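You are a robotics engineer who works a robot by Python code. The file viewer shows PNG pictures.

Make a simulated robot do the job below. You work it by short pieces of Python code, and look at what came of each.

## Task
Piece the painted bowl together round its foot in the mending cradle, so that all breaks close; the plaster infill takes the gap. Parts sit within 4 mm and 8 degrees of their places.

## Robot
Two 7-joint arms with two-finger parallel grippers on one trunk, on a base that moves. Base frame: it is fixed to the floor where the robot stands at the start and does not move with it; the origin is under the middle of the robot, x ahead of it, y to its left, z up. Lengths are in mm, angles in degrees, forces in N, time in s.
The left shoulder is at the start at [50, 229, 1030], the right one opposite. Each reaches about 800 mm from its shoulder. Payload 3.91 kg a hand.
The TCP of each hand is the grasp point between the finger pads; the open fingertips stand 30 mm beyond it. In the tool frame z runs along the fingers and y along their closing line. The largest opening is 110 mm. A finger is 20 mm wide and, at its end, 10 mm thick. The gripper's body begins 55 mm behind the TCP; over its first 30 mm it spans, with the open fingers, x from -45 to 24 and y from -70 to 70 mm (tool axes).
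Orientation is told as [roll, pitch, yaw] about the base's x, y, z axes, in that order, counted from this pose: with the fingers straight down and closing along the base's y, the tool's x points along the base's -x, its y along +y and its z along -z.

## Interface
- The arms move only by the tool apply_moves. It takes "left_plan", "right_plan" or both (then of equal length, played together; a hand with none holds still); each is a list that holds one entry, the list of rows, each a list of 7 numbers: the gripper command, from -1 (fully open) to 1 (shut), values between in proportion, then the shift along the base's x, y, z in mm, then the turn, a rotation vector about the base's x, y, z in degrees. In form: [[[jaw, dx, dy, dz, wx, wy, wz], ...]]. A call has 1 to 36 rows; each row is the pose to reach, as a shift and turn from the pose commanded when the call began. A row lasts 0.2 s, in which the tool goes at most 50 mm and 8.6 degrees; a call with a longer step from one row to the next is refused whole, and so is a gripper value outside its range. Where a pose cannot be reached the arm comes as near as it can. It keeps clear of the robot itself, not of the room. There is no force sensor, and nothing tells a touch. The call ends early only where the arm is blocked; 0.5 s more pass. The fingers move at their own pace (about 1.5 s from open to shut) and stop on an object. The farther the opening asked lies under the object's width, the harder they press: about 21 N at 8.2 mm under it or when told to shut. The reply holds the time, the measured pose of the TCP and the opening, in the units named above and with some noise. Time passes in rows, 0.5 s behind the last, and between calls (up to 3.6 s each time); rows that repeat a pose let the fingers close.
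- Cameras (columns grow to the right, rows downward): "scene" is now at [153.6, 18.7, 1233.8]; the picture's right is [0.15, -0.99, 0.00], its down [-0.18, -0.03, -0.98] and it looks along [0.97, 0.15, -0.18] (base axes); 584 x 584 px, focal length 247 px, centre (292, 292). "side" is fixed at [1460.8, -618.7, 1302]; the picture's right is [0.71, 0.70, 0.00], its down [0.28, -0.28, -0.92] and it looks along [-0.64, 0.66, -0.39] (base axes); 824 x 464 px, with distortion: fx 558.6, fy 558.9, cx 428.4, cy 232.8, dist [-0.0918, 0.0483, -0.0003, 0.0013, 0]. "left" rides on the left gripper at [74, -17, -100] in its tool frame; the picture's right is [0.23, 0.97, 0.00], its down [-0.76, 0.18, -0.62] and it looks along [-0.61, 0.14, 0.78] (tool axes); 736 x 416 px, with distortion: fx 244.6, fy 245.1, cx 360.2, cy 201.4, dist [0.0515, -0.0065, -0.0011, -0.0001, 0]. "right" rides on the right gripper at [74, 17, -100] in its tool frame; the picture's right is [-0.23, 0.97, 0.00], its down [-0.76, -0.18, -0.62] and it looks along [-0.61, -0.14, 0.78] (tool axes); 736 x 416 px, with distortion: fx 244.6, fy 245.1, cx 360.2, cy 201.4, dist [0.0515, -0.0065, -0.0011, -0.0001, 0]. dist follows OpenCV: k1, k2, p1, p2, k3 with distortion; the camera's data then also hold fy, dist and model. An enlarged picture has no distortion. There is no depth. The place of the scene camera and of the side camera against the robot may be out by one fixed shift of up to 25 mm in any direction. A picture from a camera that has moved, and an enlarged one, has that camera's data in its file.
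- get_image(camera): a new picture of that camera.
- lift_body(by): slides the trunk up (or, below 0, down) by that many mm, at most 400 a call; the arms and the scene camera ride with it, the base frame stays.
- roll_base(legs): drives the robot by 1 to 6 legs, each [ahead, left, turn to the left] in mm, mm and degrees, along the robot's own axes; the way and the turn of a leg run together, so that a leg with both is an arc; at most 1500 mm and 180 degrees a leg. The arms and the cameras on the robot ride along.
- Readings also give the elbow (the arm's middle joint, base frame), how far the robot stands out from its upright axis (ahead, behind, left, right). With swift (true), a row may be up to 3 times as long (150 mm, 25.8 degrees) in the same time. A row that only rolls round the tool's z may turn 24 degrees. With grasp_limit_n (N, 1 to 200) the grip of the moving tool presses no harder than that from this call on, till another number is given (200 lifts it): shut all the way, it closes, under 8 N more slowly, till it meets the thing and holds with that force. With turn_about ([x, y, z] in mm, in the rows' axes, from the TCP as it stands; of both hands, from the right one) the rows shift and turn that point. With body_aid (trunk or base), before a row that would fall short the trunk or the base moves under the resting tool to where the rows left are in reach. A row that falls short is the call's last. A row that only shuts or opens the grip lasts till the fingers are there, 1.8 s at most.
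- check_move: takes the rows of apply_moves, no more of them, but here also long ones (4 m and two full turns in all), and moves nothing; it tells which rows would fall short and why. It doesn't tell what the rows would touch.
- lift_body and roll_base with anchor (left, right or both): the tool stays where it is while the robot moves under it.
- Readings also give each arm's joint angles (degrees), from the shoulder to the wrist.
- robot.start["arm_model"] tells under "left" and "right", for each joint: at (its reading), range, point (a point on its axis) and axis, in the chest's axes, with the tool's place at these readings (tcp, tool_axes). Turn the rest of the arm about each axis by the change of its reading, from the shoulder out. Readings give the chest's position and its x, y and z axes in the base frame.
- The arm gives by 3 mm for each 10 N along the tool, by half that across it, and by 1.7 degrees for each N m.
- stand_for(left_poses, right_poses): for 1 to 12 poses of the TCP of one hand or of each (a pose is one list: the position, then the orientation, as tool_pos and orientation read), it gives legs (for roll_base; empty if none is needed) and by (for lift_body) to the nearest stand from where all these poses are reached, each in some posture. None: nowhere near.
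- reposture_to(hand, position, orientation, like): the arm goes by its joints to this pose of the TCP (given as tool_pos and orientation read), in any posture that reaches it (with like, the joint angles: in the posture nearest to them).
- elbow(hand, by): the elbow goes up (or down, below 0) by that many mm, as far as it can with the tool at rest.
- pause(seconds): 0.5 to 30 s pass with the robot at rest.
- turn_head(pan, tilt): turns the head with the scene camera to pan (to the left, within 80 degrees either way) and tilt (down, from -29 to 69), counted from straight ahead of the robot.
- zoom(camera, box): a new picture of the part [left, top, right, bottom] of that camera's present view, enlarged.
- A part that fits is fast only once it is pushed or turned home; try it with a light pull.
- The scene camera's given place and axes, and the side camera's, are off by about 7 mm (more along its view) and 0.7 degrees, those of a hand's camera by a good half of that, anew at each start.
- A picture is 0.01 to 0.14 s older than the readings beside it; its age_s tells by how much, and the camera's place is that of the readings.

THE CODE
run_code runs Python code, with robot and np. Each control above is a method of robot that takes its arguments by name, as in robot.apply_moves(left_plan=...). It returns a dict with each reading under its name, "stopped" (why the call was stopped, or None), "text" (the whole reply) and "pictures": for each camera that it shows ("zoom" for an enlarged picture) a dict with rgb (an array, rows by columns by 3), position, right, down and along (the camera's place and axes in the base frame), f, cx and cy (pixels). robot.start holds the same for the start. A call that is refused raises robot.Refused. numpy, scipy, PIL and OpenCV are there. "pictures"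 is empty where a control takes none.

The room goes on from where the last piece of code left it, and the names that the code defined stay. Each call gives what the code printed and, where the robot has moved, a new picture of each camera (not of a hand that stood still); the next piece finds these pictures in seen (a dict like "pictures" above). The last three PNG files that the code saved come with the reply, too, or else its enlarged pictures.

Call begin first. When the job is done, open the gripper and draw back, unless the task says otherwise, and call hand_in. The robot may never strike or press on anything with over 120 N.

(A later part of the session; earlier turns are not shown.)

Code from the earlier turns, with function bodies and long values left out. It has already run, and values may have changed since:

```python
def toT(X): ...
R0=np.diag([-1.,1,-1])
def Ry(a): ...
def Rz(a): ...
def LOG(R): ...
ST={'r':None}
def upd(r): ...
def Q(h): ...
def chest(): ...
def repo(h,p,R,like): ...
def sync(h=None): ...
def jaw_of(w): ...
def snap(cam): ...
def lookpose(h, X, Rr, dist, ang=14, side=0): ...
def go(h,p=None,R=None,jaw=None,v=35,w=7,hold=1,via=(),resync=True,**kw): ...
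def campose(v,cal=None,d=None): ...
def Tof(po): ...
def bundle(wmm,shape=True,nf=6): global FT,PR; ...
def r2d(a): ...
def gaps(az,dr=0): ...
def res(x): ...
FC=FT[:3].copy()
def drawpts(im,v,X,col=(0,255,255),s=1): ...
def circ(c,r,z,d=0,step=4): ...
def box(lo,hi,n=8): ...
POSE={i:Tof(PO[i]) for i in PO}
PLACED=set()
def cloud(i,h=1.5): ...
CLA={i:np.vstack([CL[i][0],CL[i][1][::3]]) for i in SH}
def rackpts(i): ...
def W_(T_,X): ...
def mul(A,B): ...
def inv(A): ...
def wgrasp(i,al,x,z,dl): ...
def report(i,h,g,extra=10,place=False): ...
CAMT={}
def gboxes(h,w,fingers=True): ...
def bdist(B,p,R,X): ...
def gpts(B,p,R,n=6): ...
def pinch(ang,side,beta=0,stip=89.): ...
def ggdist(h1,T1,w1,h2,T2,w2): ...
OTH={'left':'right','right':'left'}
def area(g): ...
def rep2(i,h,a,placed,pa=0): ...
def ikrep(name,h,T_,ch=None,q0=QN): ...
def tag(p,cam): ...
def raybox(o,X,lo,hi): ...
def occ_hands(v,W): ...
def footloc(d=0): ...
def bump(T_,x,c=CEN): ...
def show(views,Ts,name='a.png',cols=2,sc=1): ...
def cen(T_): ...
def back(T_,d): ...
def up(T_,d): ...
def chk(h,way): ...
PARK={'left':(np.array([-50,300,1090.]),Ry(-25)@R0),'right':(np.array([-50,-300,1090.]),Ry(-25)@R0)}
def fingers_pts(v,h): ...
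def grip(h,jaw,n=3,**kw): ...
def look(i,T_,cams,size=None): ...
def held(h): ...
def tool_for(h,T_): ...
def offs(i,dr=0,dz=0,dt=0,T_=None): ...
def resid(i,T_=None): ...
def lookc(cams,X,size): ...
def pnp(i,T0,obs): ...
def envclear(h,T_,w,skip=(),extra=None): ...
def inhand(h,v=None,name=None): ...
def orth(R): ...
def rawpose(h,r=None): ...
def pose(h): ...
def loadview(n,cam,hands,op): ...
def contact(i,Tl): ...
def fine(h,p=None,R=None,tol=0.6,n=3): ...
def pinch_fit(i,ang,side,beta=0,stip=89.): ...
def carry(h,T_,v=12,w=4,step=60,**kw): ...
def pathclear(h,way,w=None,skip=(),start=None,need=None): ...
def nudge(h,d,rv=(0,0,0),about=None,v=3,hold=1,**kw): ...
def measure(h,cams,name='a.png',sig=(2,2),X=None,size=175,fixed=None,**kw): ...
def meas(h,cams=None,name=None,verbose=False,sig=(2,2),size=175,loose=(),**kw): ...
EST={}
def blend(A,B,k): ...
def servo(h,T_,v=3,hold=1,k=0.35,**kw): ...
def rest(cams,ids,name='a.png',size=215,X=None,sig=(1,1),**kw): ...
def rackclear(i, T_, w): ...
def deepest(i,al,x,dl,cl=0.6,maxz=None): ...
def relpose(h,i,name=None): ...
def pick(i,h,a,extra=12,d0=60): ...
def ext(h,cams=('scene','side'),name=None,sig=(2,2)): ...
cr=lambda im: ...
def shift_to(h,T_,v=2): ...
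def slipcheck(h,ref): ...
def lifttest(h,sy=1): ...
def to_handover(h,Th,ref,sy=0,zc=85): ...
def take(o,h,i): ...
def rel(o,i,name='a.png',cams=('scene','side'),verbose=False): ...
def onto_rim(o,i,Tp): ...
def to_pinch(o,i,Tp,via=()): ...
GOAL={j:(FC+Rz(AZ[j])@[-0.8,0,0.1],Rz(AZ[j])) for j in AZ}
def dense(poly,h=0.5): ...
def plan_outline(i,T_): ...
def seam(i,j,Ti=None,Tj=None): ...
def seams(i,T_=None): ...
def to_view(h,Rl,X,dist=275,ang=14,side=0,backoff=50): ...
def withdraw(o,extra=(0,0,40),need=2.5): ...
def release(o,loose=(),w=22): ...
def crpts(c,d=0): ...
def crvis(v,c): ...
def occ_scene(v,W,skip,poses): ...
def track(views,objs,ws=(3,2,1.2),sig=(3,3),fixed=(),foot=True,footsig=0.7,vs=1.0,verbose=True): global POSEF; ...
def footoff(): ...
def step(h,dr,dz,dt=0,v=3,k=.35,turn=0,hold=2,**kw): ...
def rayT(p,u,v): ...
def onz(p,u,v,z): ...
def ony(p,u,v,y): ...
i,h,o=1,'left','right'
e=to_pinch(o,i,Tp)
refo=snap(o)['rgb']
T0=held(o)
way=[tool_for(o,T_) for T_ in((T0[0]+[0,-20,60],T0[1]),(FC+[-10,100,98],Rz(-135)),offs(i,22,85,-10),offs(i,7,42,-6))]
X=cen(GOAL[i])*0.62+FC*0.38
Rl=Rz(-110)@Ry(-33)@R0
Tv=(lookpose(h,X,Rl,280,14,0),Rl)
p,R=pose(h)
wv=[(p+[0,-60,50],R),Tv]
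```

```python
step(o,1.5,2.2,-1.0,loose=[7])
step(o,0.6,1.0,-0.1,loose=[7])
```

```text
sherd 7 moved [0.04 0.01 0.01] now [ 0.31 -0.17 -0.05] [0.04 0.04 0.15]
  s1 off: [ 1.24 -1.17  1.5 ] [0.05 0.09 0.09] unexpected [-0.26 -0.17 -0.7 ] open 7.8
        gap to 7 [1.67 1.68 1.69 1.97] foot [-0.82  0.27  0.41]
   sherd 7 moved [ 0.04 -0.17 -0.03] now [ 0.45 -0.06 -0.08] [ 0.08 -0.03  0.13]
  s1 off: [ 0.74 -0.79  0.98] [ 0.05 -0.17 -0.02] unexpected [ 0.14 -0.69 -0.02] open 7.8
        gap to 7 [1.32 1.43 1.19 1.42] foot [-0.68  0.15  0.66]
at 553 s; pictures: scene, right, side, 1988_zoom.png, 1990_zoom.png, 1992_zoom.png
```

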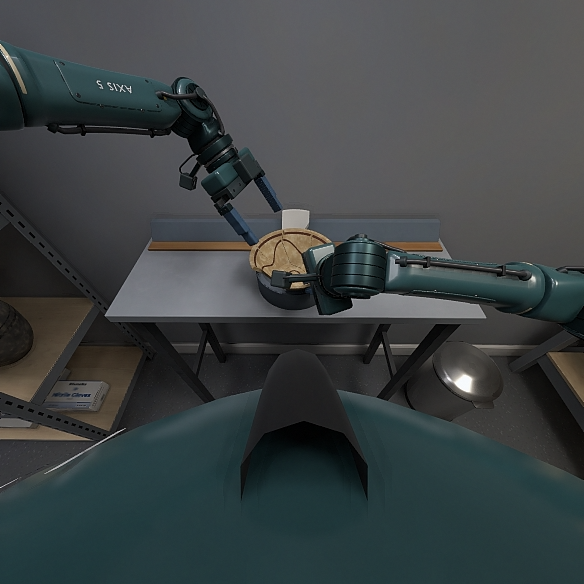

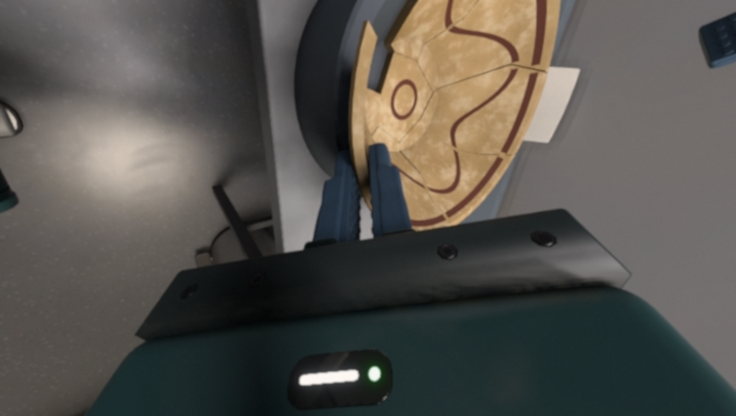

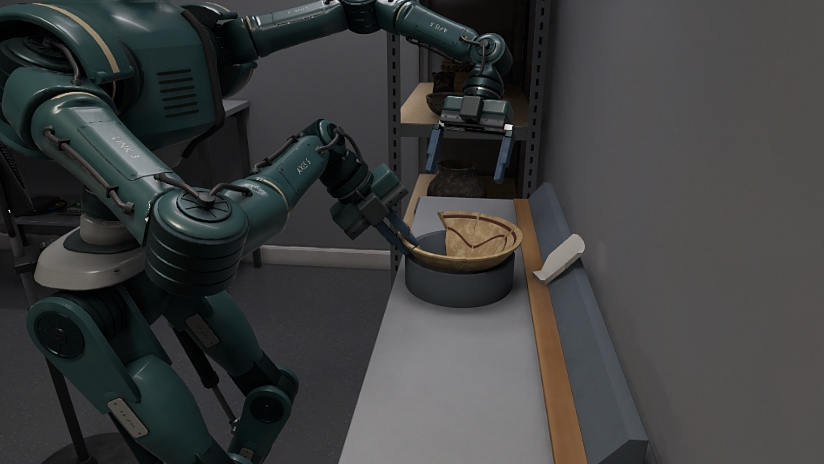

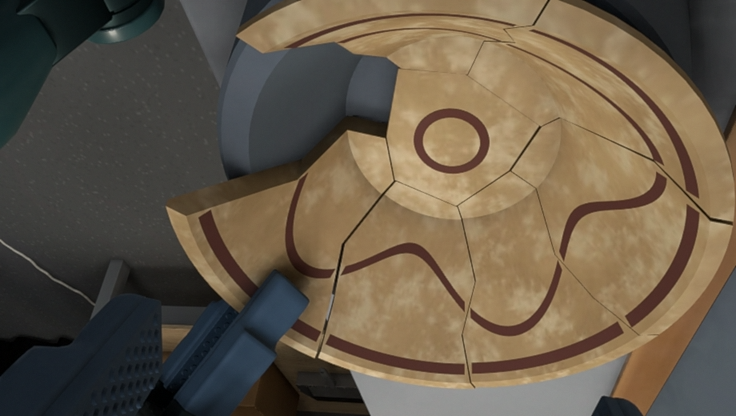

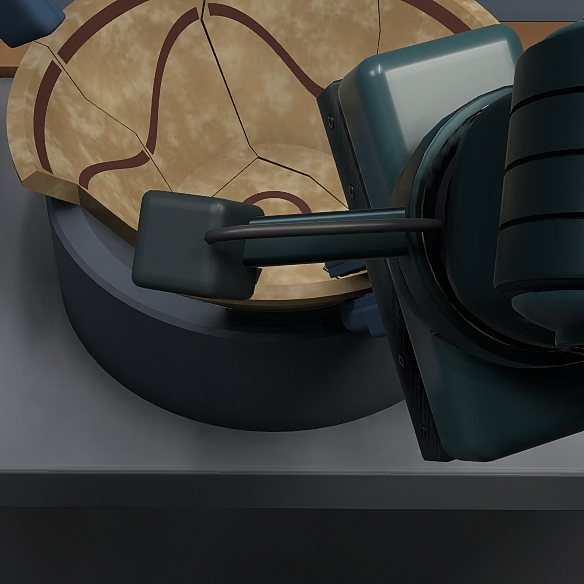

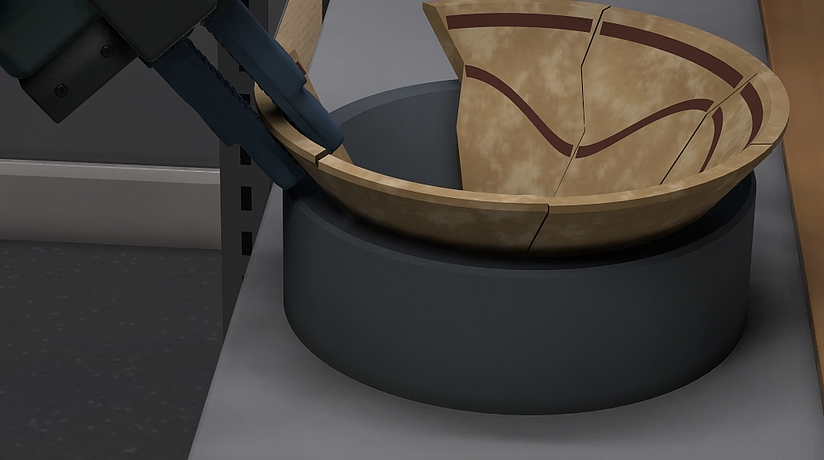

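```python
step(o,0.4,0.6,0.7,loose=[7])
```

```text
sherd 7 moved [ 0.08  0.42 -0.15] now [ 0.03 -0.15 -0.22] [0.06 0.24 0.33]
  s1 off: [-0.27  0.53  0.35] [-0.07 -0.12  0.1 ] unexpected [-0.67 -0.17 -0.25] open 7.8
        gap to 7 [-0.65 -0.36 -0.56 -0.36] foot [ 0.18 -0.01  0.85]
at 554 s; pictures: scene, side, 1998_zoom.png, 2000_zoom.png, 2002_zoom.png
```

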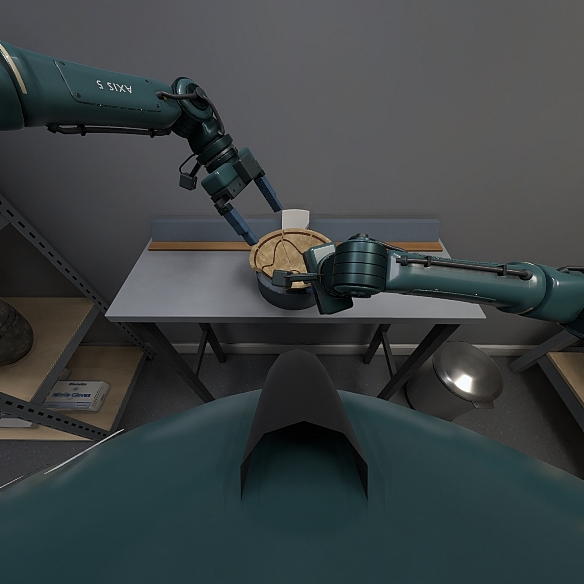

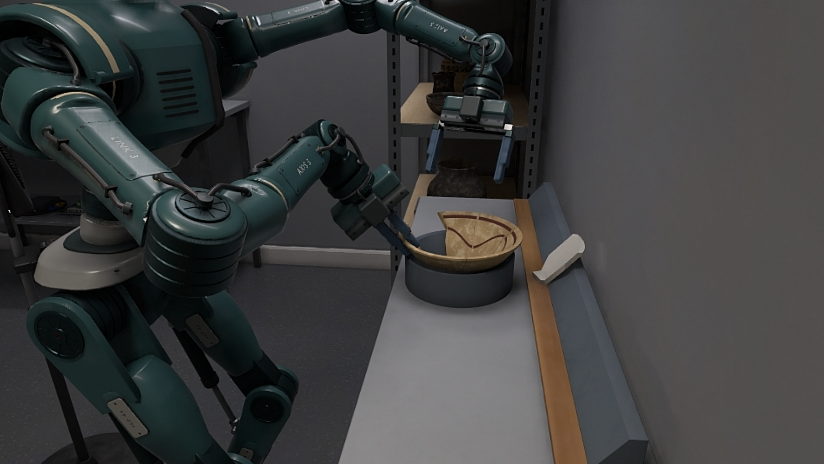

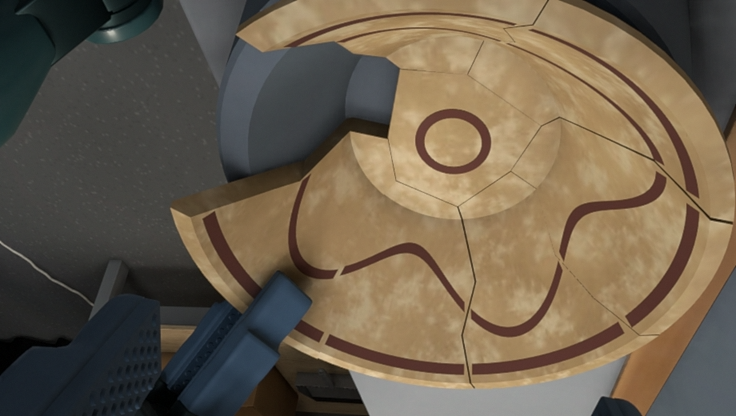

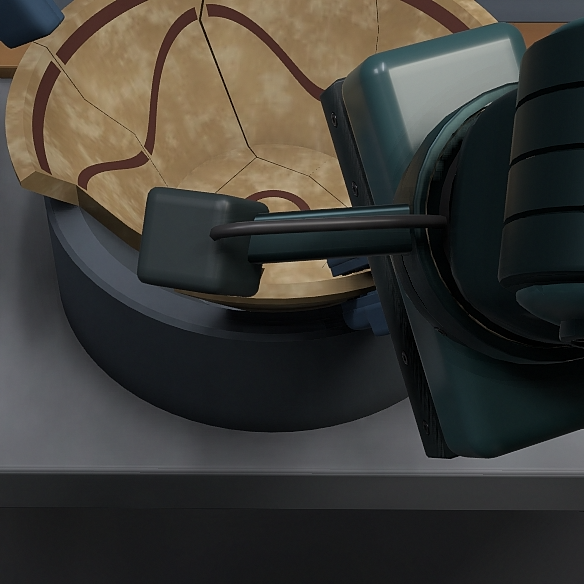

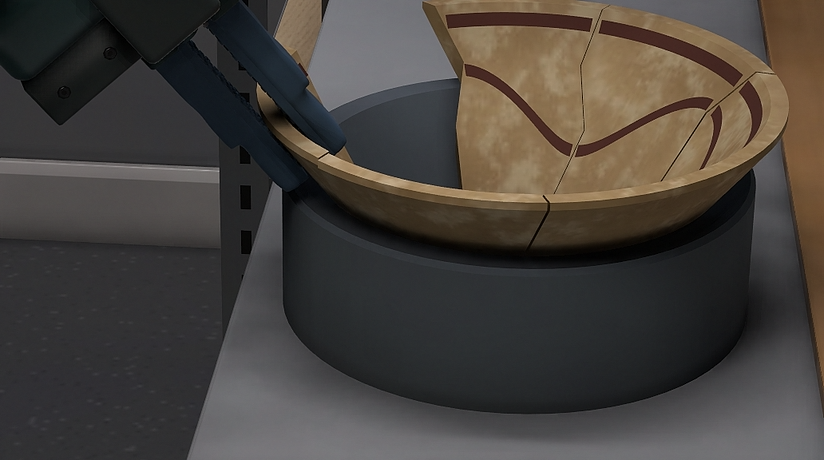

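```python
step(o,0.35,0.4,1.3,loose=[7,3,2,5,6])
for a_,b_ in((1,7),(7,3),(3,2),(2,5),(5,6)): print(a_,b_,seam(a_,b_))
print('plaster at its seat',seam(6,4,None,GOAL[4]),seam(4,1,GOAL[4],None))
```

```text
sherd 7 moved [0.67 0.13 0.2 ] now [-0.34  0.42 -0.03] [0.05 0.49 0.62]
   sherd 3 moved [0.75 0.58 0.2 ] now [-0.43  0.49  0.18] [0.22 0.44 0.27]
   sherd 2 moved [ 0.16  0.03 -0.49] now [-0.22  0.14  0.1 ] [-0.18  0.26 -0.47]
   sherd 5 moved [-0.21  0.12  0.33] now [ 0.26  0.29 -0.06] [-0.27 -0.16  0.06]
   sherd 6 moved [-0.13  0.01 -0.05] now [ 0.08 -0.12 -0.15] [-0.24  0.51 -0.17]
  s1 off: [-0.73  1.03  0.54] [-0.16  0.1   0.35] unexpected [-1.08 -0.27  0.14] open 7.9
        gap to 7 [-1.04 -0.74 -0.77 -0.52] foot [ 0.28 -0.09  1.09]
1 7 [-1.04 -0.74 -0.77 -0.52]
7 3 [ 0.07  0.07 -0.03 -0.03]
3 2 [-0.29 -0.43 -0.21  0.02]
2 5 [0.03 0.22 0.57 0.67]
5 6 [ 0.06 -0.02  0.19  0.12]
plaster at its seat [0.28 0.48 0.4  0.71] [0.51 1.12 0.37 0.61]
at 555 s; pictures: scene, side, 2008_zoom.png, 2010_zoom.png, 2012_zoom.png
```

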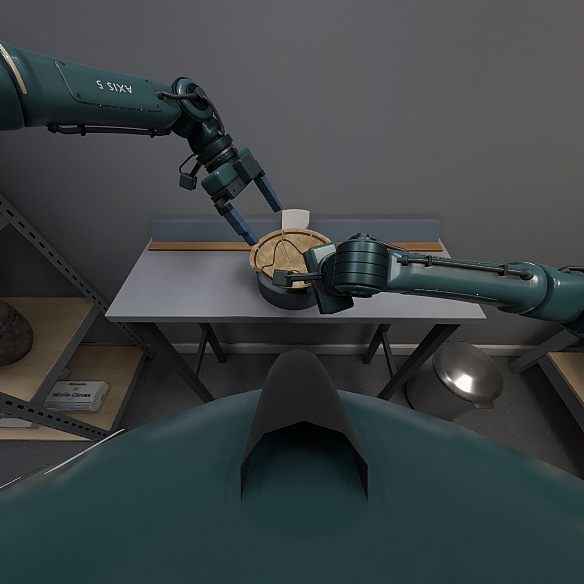

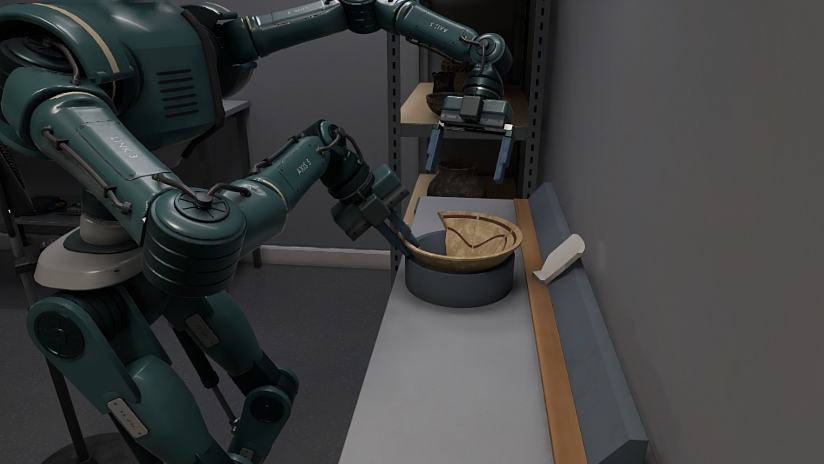

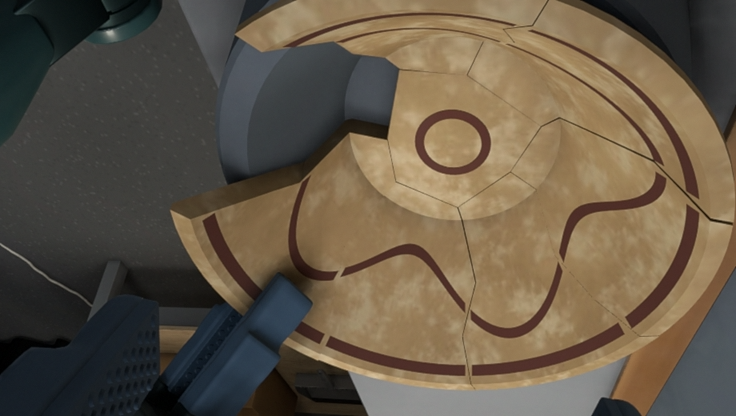

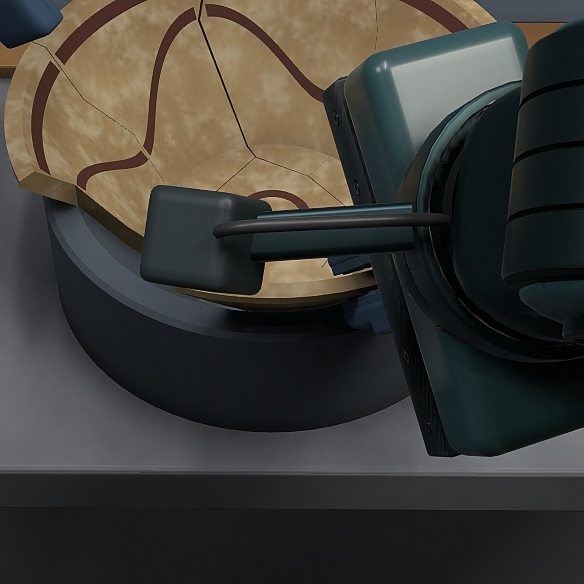

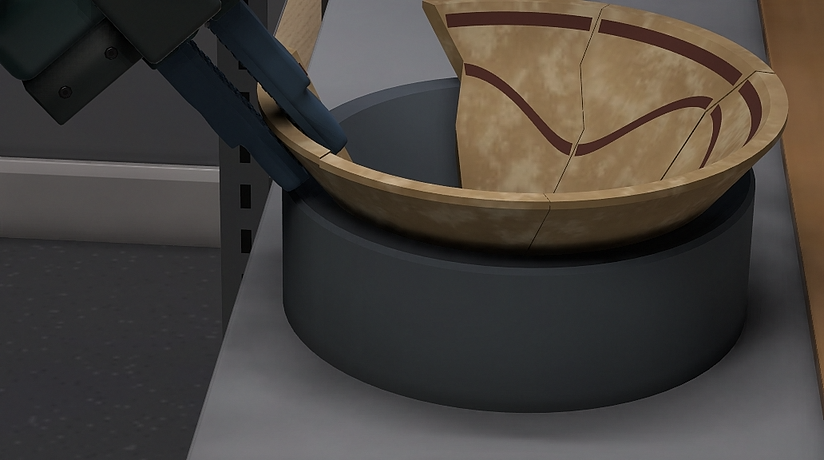

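```python
step(o,0.55,0.25,1.0,loose=[7,3])
```

```text
sherd 7 moved [ 0.35 -0.28  0.14] now [-0.21  0.85  0.12] [0.24 0.47 0.94]
   sherd 3 moved [ 0.13 -0.03 -0.12] now [-0.34  0.59  0.06] [0.17 0.2  0.41]
  s1 off: [-0.08  2.17  0.26] [0.16 0.38 1.22] unexpected [-0.63  1.17  0.01] open 7.8
        gap to 7 [-1.14 -1.18 -0.79 -0.73] foot [ 0.22 -0.13  1.6 ]
at 555 s; pictures: scene, side, 2018_zoom.png, 2020_zoom.png, 2022_zoom.png
```

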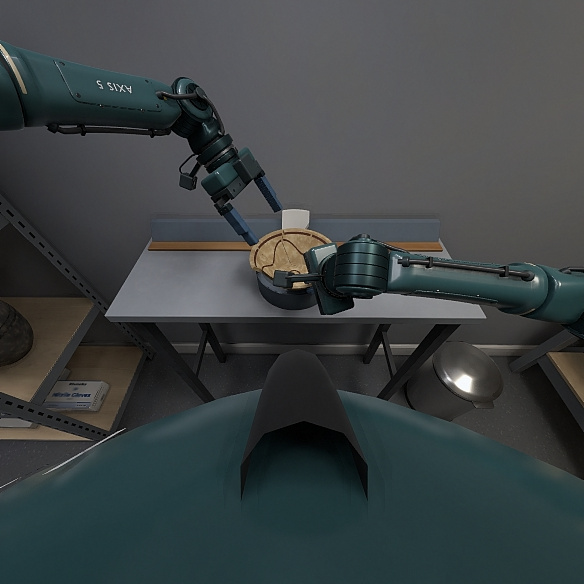

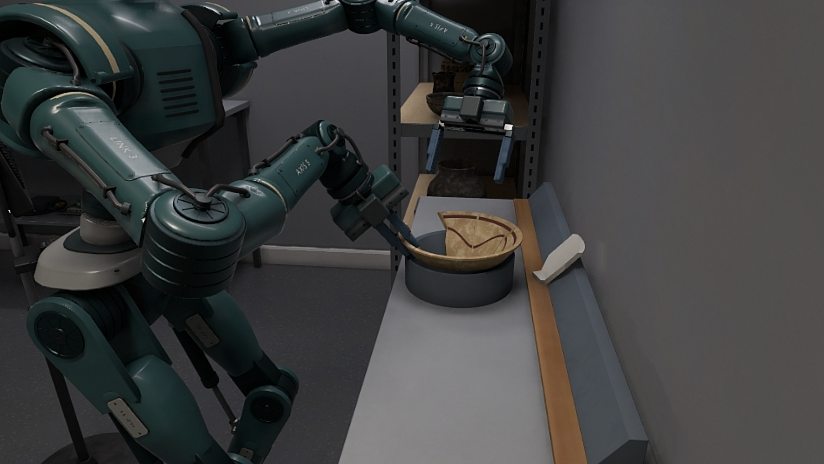

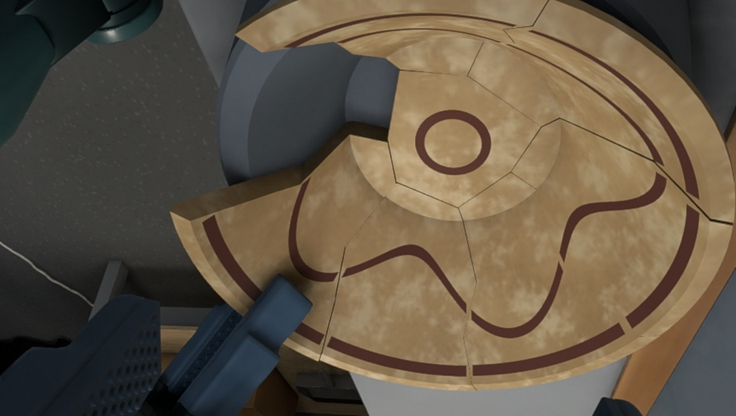

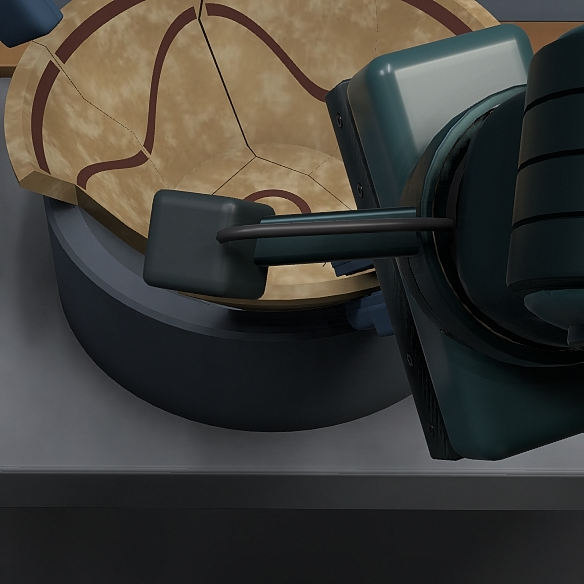

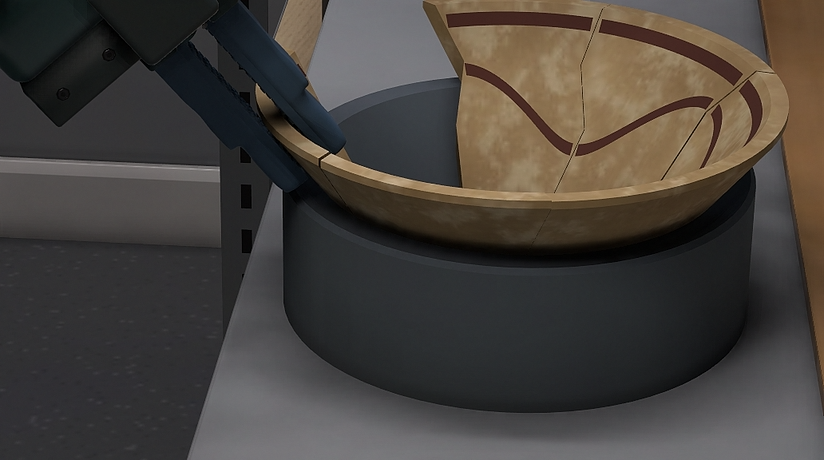

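```python
release(o,loose=[7]); withdraw(o,(10,-50,20)); print(Q(o))
p,R=pose(o);Pr=(np.array([-120,-260,1090.]),PARK['right'][1]);wv=[(p+[10,-90,30],Rz(40)@R),Pr];chk(o,wv);pathclear(o,wv,need=10);go(o,*Pr,via=wv[:1],v=20,jaw=-1);print(Q(o))
for k in range(2): vs=rest(['left','scene','side'],[1,7,3,2,5,6],size=240,verbose=False)
print(footoff(),PLACED)
for a_,b_ in((1,7),(7,3),(3,2),(2,5),(5,6)): print(a_,b_,seam(a_,b_))
print('plaster at its seat',seam(6,4,None,GOAL[4]),seam(4,1,GOAL[4],None))
```

```text
sherd 7 moved [-0.1  -0.24 -0.16] now [ 0.05  0.85 -0.04] [0.35 0.15 0.95]
  s1 off: [ 0.12  2.23 -0.24] [0.61 0.25 1.72] unexpected [ 0.2   0.06 -0.5 ] open 22.0
        gap to 7 [-0.87 -0.92 -0.83 -0.9 ]
clear right {'wall': 293.4, 'table': 64.4, 'fix': 17.3, 'hand': 83.2, 'sherd': 6.2}
[ 66.5  45.9 -74.9 132.   42.9 -80.7 152.2]
every row is in reach
clear right {'wall': 295.1, 'table': 120.0, 'fix': 91.1, 'hand': 159.1, 'sherd': 60.6}
[ 82.   68.4 -68.  129.3  74.9 -90.8  59. ]
s1 at rest [0.24 2.16 0.08] [0.47 0.23 1.22]
s7 at rest [0.18 0.73 0.24] [0.23 0.41 0.71]
s3 at rest [-0.01  0.22  0.23] [0.26 0.23 0.24]
s2 at rest [-0.05 -0.05  0.22] [-0.63  0.06 -0.47]
s5 at rest [ 0.38  0.24 -0.14] [-0.31 -0.14 -0.03]
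s6 at rest [ 0.04 -0.03 -0.17] [-0.14  0.57 -0.09]
s1 at rest [0.27 2.14 0.12] [0.48 0.23 1.17]
s7 at rest [0.24 0.69 0.23] [0.23 0.34 0.63]
s3 at rest [0.2  0.14 0.13] [ 0.27 -0.05  0.16]
s2 at rest [-0.04 -0.07  0.25] [-0.65  0.05 -0.47]
s5 at rest [ 0.4   0.17 -0.14] [-0.23 -0.16  0.05]
s6 at rest [ 0.02 -0.02 -0.14] [-0.15  0.58 -0.08]
[ 0.27 -0.23  2.29] {1, 2, 3, 5, 6, 7}
1 7 [-0.87 -0.99 -0.6  -0.58]
7 3 [ 0.17  0.08 -0.06 -0.15]
3 2 [ 0.02 -0.14  0.34  0.62]
2 5 [0.53 0.58 0.72 0.72]
5 6 [0.23 0.14 0.47 0.37]
plaster at its seat [0.12 0.36 0.32 0.59] [1.9  2.28 2.11 2.57]
at 562 s; pictures: scene, right, side, a.png
```

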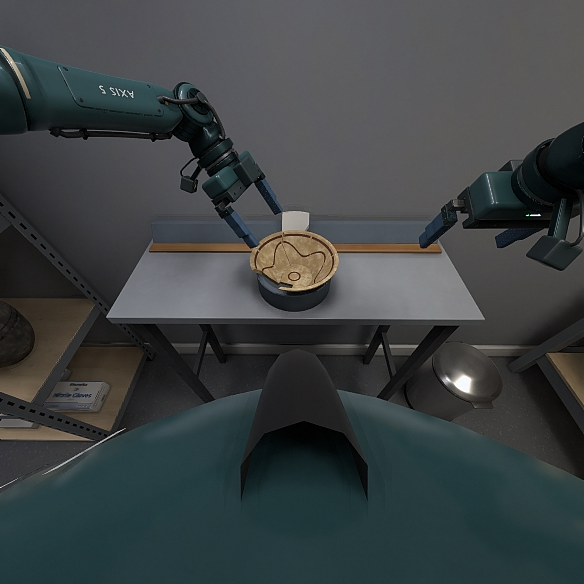

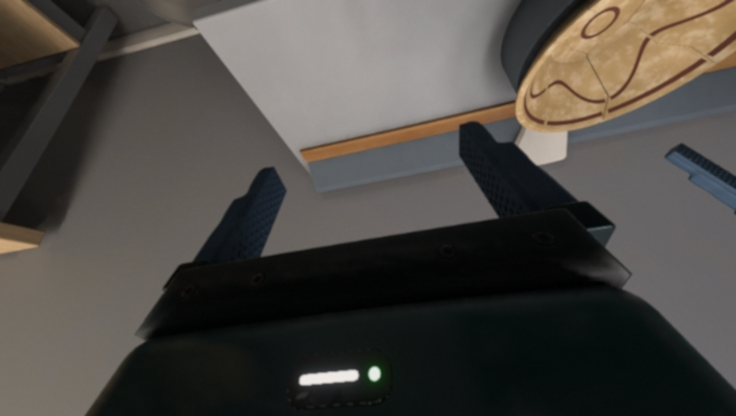

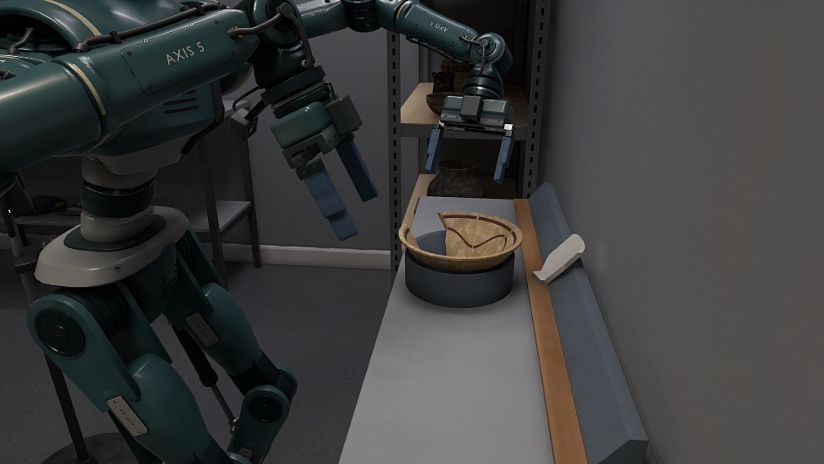

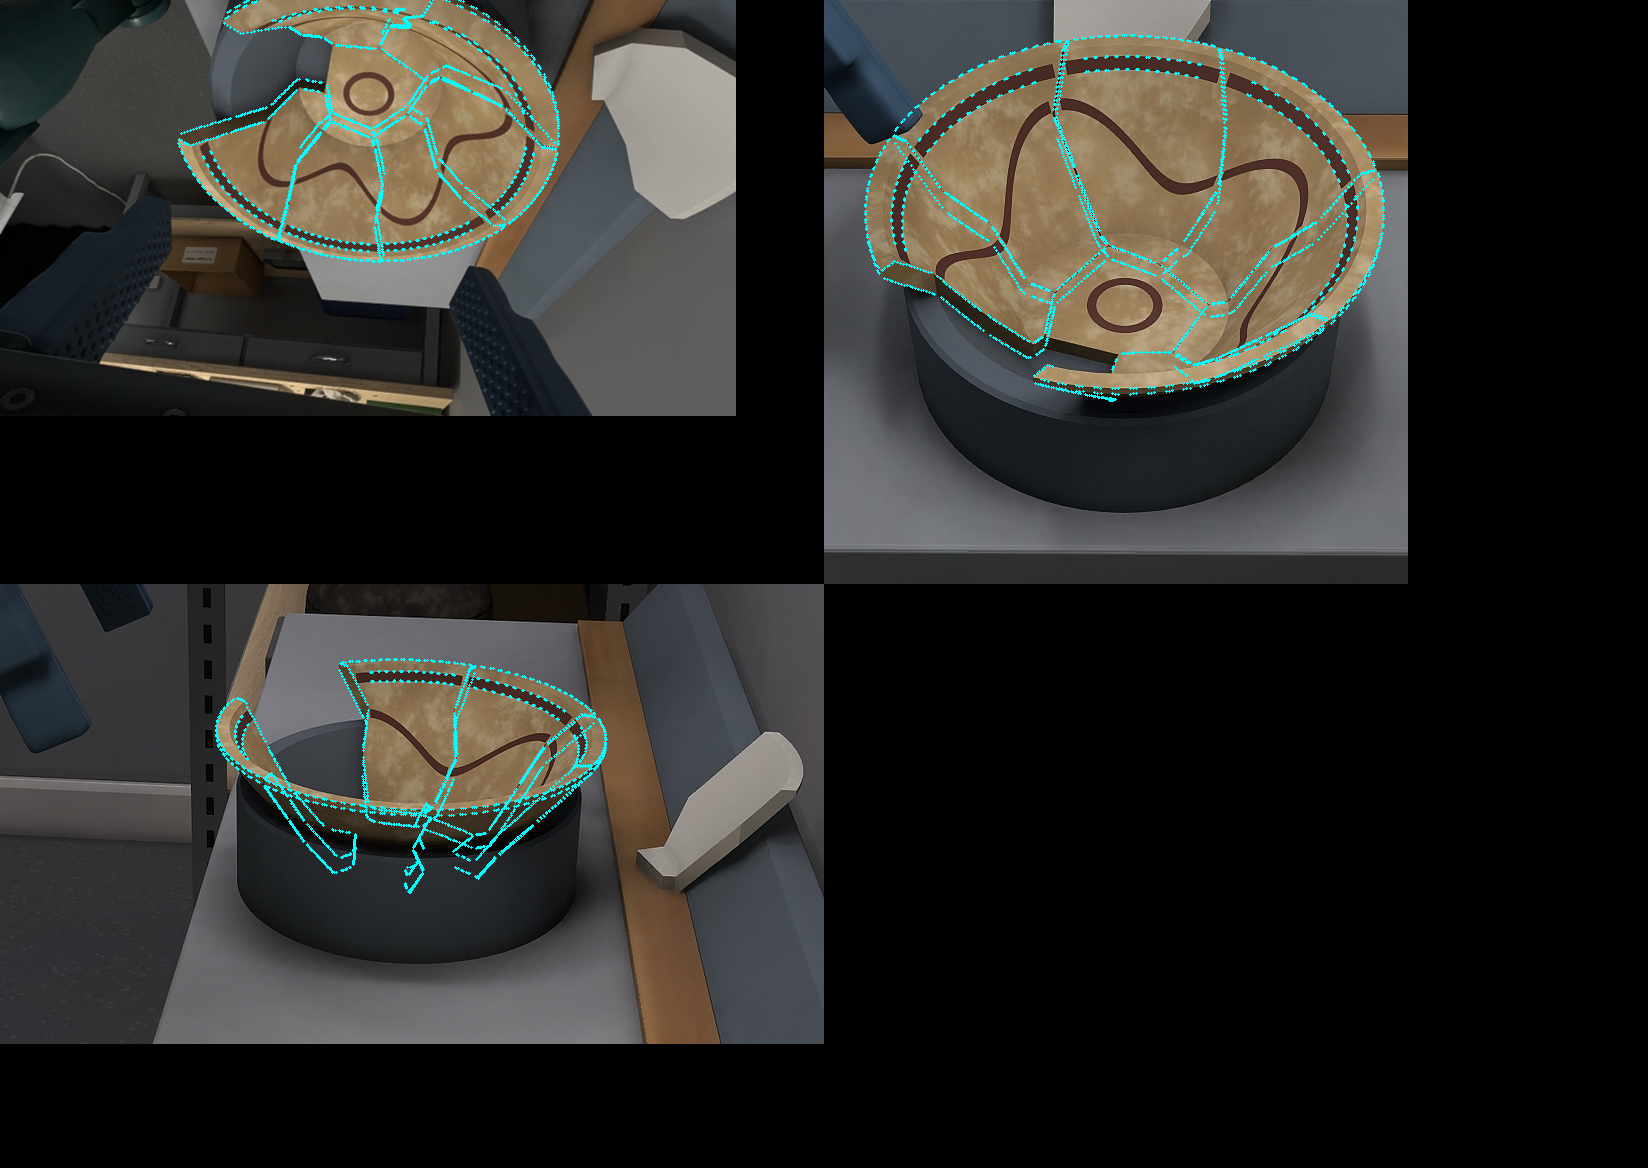

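```python
p,R=pose('left');wv=[(np.array([-50,280,1110.]),R)];chk('left',wv);pathclear('left',wv,need=10);go('left',*wv[0],v=25);print(Q('left'))
Pl=(np.array([-90,300,1110.]),PARK['left'][1]);q=ikrep('park','left',Pl,q0=[102,72,-87,128,81,-85,54])
r=repo('left',*Pl,q);sync();print(Q('left'),pose('left')[0],r['stopped'])
r=upd(robot.roll_base(legs=[[32,0,0]]));sync();print(chest()[0],r['robot x, y, heading'])
```

```text
every row is in reach
clear left {'wall': 130.7, 'table': 164.6, 'fix': 109.0, 'hand': 278.6, 'sherd': 78.2}
[ 117.6   49.9 -122.5   76.2  -37.1   85.2   87. ]
park           l [ 99.  70. -84. 120.  81. -85.  50.] err 0.0 marg 24 elbow [-370.  517. 1223.] wrist [-170.  300. 1282.]
[ 95.   69.3 -80.4 120.3  79.4 -85.7  50.4] [ -89.27  299.47 1111.16] None
[-508.13    3.89 1206.6 ] [522.3, -315.2, 40.1]
at 570 s; pictures: scene, right, left, side
```

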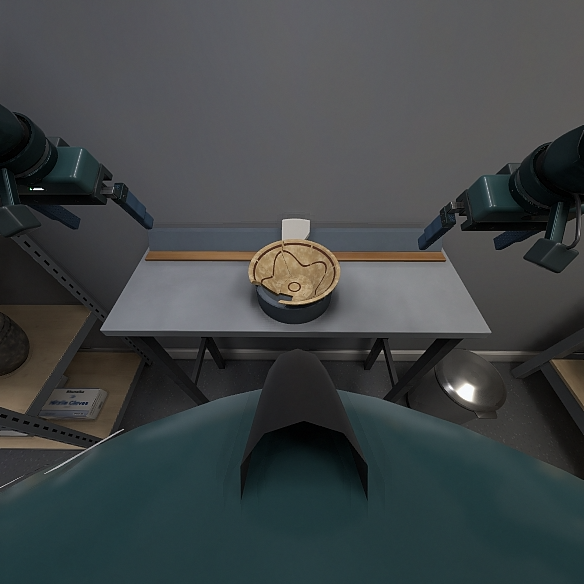

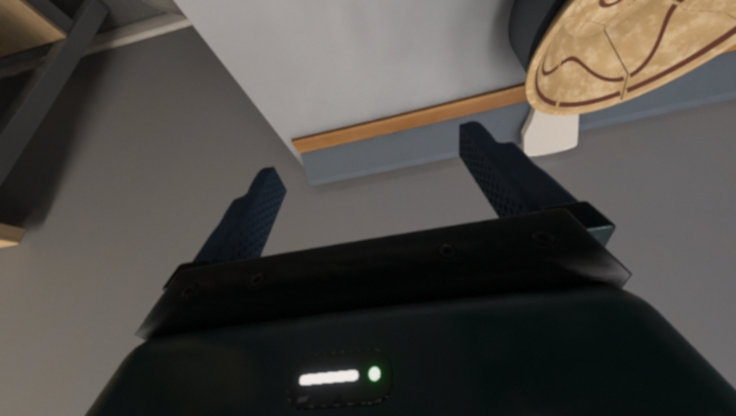

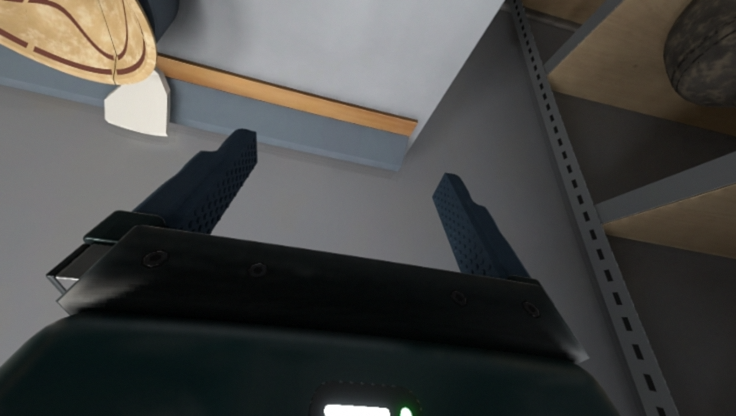

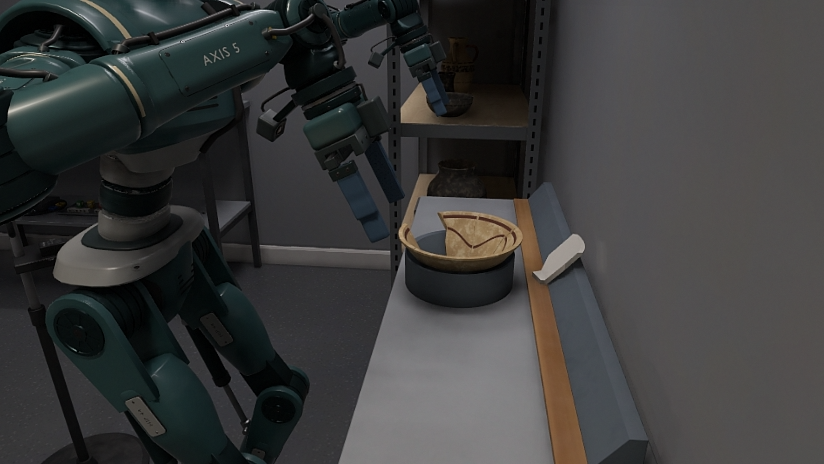

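```python
i,h,o=4,'right','left'
for al in(28,32,36,40):
  for x in(76,80,84):
    a=deepest(4,al,x,-2,0.6);rep2(4,h,a,PLACED)
    g=wgrasp(4,*a);Tg=mul(POSE[4],g['T']);B=gboxes(h,g['w']+12)
    print('      per box',[round(float(min(bdist([b],*Tg,W_(POSE[j],CLA[j])).min() for j in PLACED))) for b in B],Tg[0].round())
```

```text
4 (28, 76, 34.5, -2) {'w': 75.1, 'self': 5.0, 'rack': 0.6, 'cradle': 61.0, 'wall': 45.0, 'nb': 27.7, 'cA': 'x -10..10 z 14..30', 'cB': 'x -10..9 z 13..29', 'bowl': 27.9, 'hand': 14.5}
      per box [65, 44, 40, 65, 43, 40, 28, 51, 60, 63, 105, 47] [160.   1. 926.]
4 (28, 80, 36.6, -2) {'w': 75.1, 'self': 5.0, 'rack': 0.6, 'cradle': 65.0, 'wall': 41.0, 'nb': 31.6, 'cA': 'x -10..10 z 13..28', 'cB': 'x -10..10 z 11..27', 'bowl': 31.7, 'hand': 9.9}
      per box [69, 48, 45, 69, 48, 44, 32, 55, 62, 65, 107, 46] [164.   1. 928.]
4 (28, 84, 38.8, -2) {'w': 75.1, 'self': 5.0, 'rack': 0.7, 'cradle': 68.0, 'wall': 37.0, 'nb': 35.7, 'cA': 'x -10..10 z 11..27', 'cB': 'x -10..10 z 10..25', 'bowl': 35.8, 'hand': 5.4}
      per box [72, 52, 49, 72, 52, 49, 36, 60, 64, 68, 108, 46] [168.   0. 930.]
4 (32, 76, 34.2, -2) {'w': 75.1, 'self': 5.0, 'rack': 0.6, 'cradle': 55.0, 'wall': 46.0, 'nb': 21.7, 'cA': 'x -10..10 z 15..29', 'cB': 'x -10..8 z 14..28', 'bowl': 21.8, 'hand': 21.8}
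      per box [65, 40, 35, 65, 39, 35, 22, 45, 54, 57, 99, 44] [158.   1. 925.]
4 (32, 80, 36.7, -2) {'w': 75.1, 'self': 5.0, 'rack': 0.6, 'cradle': 59.0, 'wall': 42.0, 'nb': 25.7, 'cA': 'x -10..10 z 14..28', 'cB': 'x -10..10 z 13..26', 'bowl': 25.9, 'hand': 17.1}
      per box [68, 44, 40, 68, 44, 39, 26, 50, 56, 59, 100, 43] [162.   1. 927.]
4 (32, 84, 39.1, -2) {'w': 75.1, 'self': 5.0, 'rack': 0.6, 'cradle': 61.0, 'wall': 38.0, 'nb': 29.9, 'cA': 'x -10..10 z 12..26', 'cB': 'x -10..10 z 11..25', 'bowl': 30.1, 'hand': 12.4}
      per box [71, 48, 44, 71, 48, 44, 30, 54, 58, 61, 101, 42] [166.   1. 930.]
4 (36, 76, 34.0, -2) {'w': 75.1, 'self': 5.0, 'rack': 0.7, 'cradle': 49.0, 'wall': 46.0, 'nb': 15.7, 'cA': 'x -10..10 z 16..28', 'cB': 'x -10..8 z 15..27', 'bowl': 15.8, 'hand': 28.9}
      per box [65, 36, 30, 65, 35, 30, 16, 39, 49, 51, 92, 41] [157.   1. 923.]
4 (36, 80, 36.7, -2) {'w': 75.1, 'self': 5.0, 'rack': 0.6, 'cradle': 53.0, 'wall': 42.0, 'nb': 19.8, 'cA': 'x -10..10 z 15..27', 'cB': 'x -10..10 z 13..26', 'bowl': 19.9, 'hand': 24.0}
      per box [68, 40, 35, 68, 40, 34, 20, 44, 50, 53, 93, 40] [161.   1. 926.]
4 (36, 84, 39.4, -2) {'w': 75.1, 'self': 5.0, 'rack': 0.4, 'cradle': 54.0, 'wall': 38.0, 'nb': 24.1, 'cA': 'x -10..10 z 13..26', 'cB': 'x -10..10 z 12..25', 'bowl': 24.3, 'hand': 19.2}
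      per box [71, 44, 39, 71, 44, 39, 24, 49, 52, 55, 95, 39] [165.   1. 929.]
4 (40, 76, 33.5, -2) {'w': 75.1, 'self': 5.0, 'rack': 0.6, 'cradle': 43.0, 'wall': 46.0, 'nb': 9.5, 'cA': 'x -10..10 z 17..27', 'cB': 'x -10..7 z 15..26', 'bowl': 9.7, 'hand': 33.7}
      per box [65, 32, 24, 65, 32, 24, 10, 33, 44, 45, 85, 36] [155.   1. 922.]
4 (40, 80, 36.8, -2) {'w': 75.1, 'self': 5.0, 'rack': 0.6, 'cradle': 46.0, 'wall': 42.0, 'nb': 13.9, 'cA': 'x -10..10 z 16..26', 'cB': 'x -10..10 z 15..25', 'bowl': 14.0, 'hand': 30.5}
      per box [68, 36, 29, 68, 36, 29, 14, 38, 45, 47, 86, 36] [159.   1. 925.]
4 (40, 84, 40.1, -2) {'w': 75.1, 'self': 5.0, 'rack': 0.5, 'cradle': 47.0, 'wall': 38.0, 'nb': 18.7, 'cA': 'x -10..10 z 15..26', 'cB': 'x -10..10 z 14..25', 'bowl': 18.8, 'hand': 25.4}
      per box [70, 41, 34, 70, 40, 34, 19, 43, 47, 49, 88, 36] [163.   1. 928.]
at 570 s; pictures: none, as the robot has not moved
```

```python
Tm=(np.array([70,0,1045.]),Ry(-36)@R0); wv=[(np.array([-10,-170,1090.]),Ry(-33)@R0),Tm];chk(h,wv); pathclear(h,wv,need=15); go(h,*Tm,via=wv[:1],v=22)
print(Q(h),'elbow',toT(ST['r']['right_elbow']).round())
vs=look(i,POSE[i],[h,'left','side']);Ts=track(vs,{i:POSE[i]},sig=(2,1.5),fixed=sorted(PLACED),verbose=True);show(vs,Ts,'a.png');print('lowest',W_(POSE[i],CLA[i])[:,2].min(),W_(Ts[i],CLA[i])[:,2].min())
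```

```text
every row is in reach
clear right {'wall': 134.3, 'table': 165.9, 'fix': 110.3, 'hand': 162.9, 'sherd': 77.9}
[ 81.2  13.8 -78.9  86.9  46.8 -86.4  70.3] elbow [-155. -277. 1159.]
   right [-0.36  0.48  0.02 -0.04 -0.01  0.01]  4:58/58 2:51/56 3:13/21 5:12/13
   left [ 0.02  0.06  0.15 -0.05 -0.15 -0.  ]  4:86/87 2:53/53 5:51/54 6:3/3
   side [ 0.14  0.01 -0.03  0.    0.01  0.  ]  4:109/109 2:58/62 3:34/42 5:42/46 cradle:15/16
 obj 4 moved [ 0.35  0.12 -0.12 -0.01  0.02 -0.07] sd [0.08 0.14 0.09 0.1  0.11 0.1 ]
 foot at [ 0.27 -0.23  2.29] [0.7 0.7 1.4]
lowest 857.3597664616437 857.2437039361141
at 575 s; pictures: scene, right, side, a.png
```

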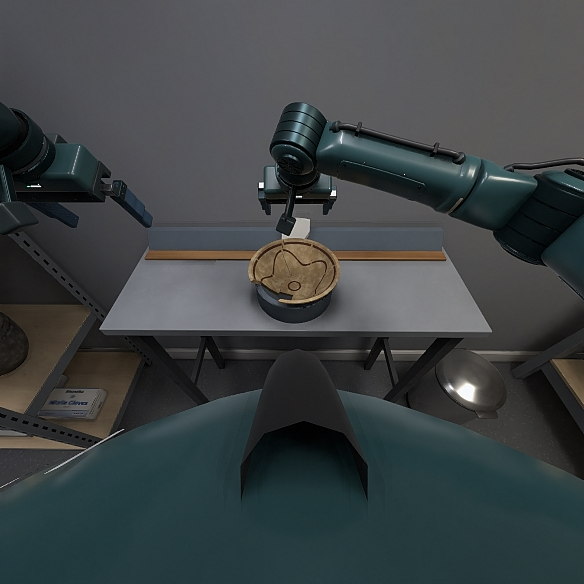

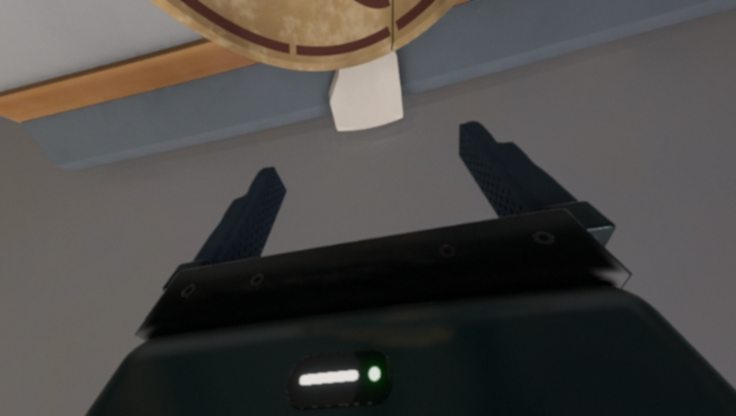

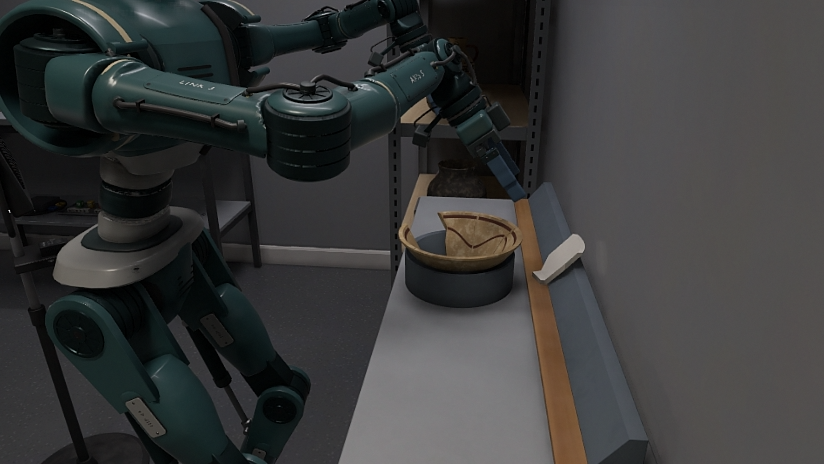

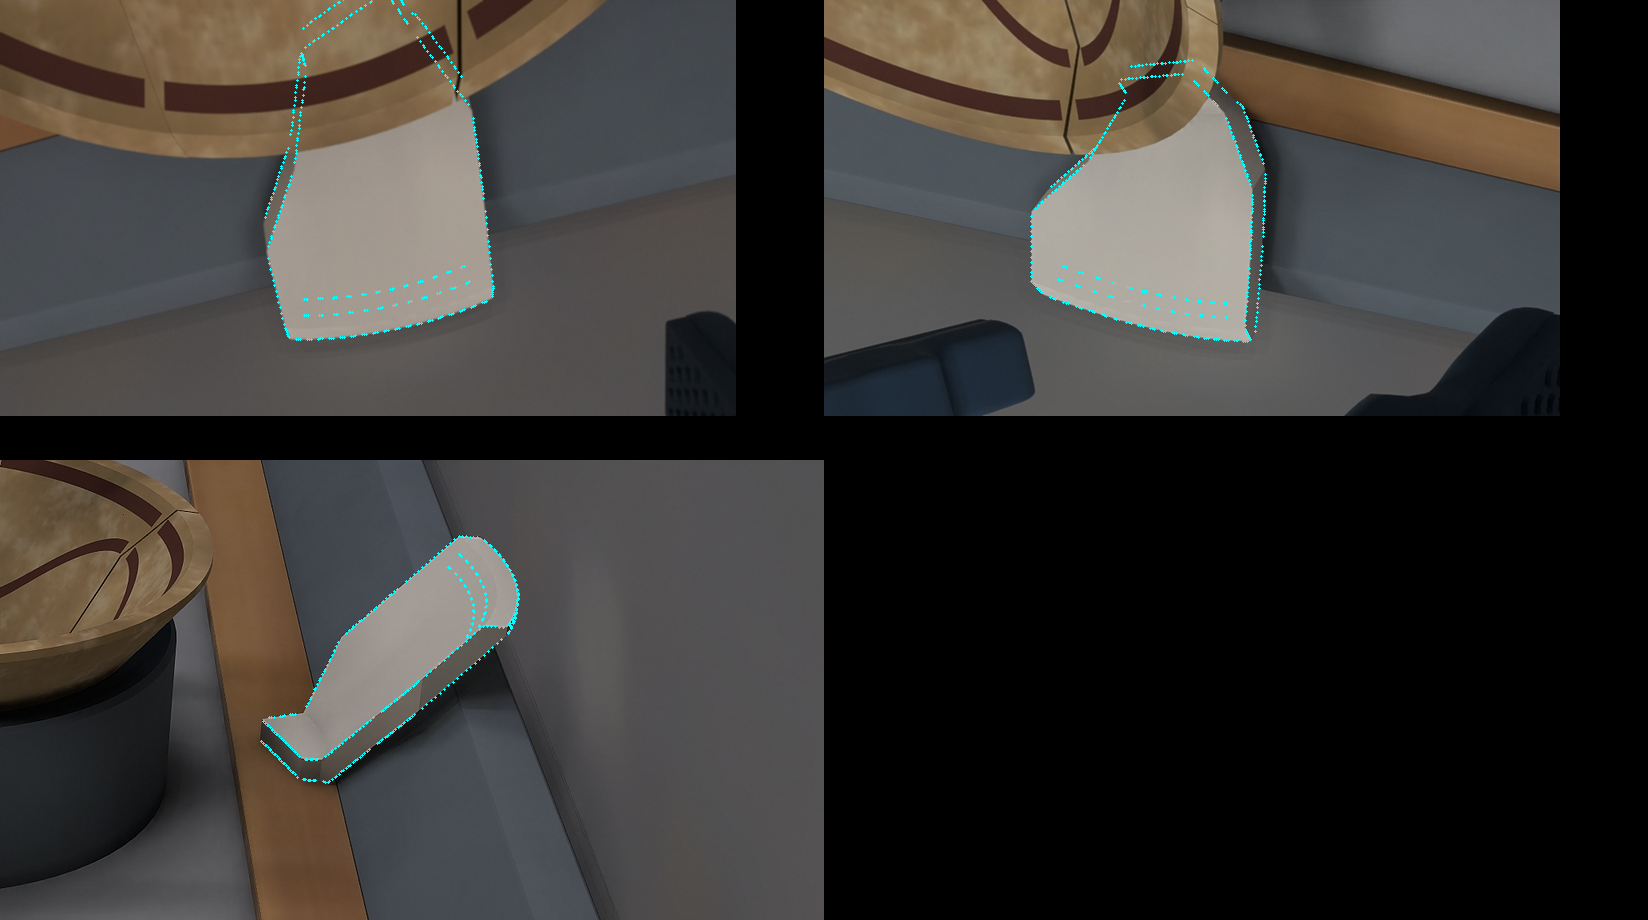

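```python
POSE[i]=Ts[i]
a=deepest(4,36,79,-2,0.8);rep2(4,h,a,PLACED)
g=wgrasp(i,*a);Tg=mul(POSE[i],g['T']);w=g['w']+13
pathclear(h,[back(Tg,60)],w=110,need=5);pathclear(h,[Tg],w=w,start=back(Tg,60),need=0);chk(h,[back(Tg,60),Tg])
go(h,*back(Tg,60),jaw=jaw_of(w),v=15);go(h,*back(Tg,20),v=7)
def relp(name=None):
    vs=look(i,POSE[i],[h,OTH[h],'side']);Ts=track(vs,{i:POSE[i]},sig=(.6,.6),fixed=sorted(PLACED),verbose=False,vs=1.5)
    t,Rc=campose(vs[0]);Th_=mul((t,orth(Rc)),inv(CAMT[h]))
    if name: show(vs,Ts,name)
    print('   plaster moved',(cen(Ts[i])-cen(POSE[i])).round(2),'camera fix',(Th_[0]-pose(h)[0]).round(2))
    return mul(inv(Th_),Ts[i])
Tl=relp('a.png');act=mul(POSE[i],inv(Tl));print('tool vs grip pose',(act[0]-Tg[0])@Tg[1],LOG(act[1]@Tg[1].T),Q(h),toT(ST['r']['right_elbow']).round())
```

```text
4 (36, 79, 36.7, -2) {'w': 75.1, 'self': 5.0, 'rack': 0.8, 'cradle': 53.0, 'wall': 43.0, 'nb': 19.4, 'cA': 'x -10..10 z 16..28', 'cB': 'x -10..10 z 14..27', 'bowl': 19.5, 'hand': 24.8}
clear right {'wall': 77.3, 'table': 95.4, 'fix': 60.6, 'hand': 163.0, 'sherd': 40.1}
clear right {'wall': 42.4, 'table': 46.8, 'fix': 1.0, 'hand': 178.2, 'sherd': 6.5}
every row is in reach
   plaster moved [-0.01  0.    0.03] camera fix [-0.84  0.19  0.16]
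tool vs grip pose [  0.34   1.71 -22.06] [0.02 0.11 0.28] [ 73.7   3.3 -82.3  56.4  41.6 -67.3  62. ] [-158. -219. 1120.]
at 578 s; pictures: scene, right, side, a.png
```

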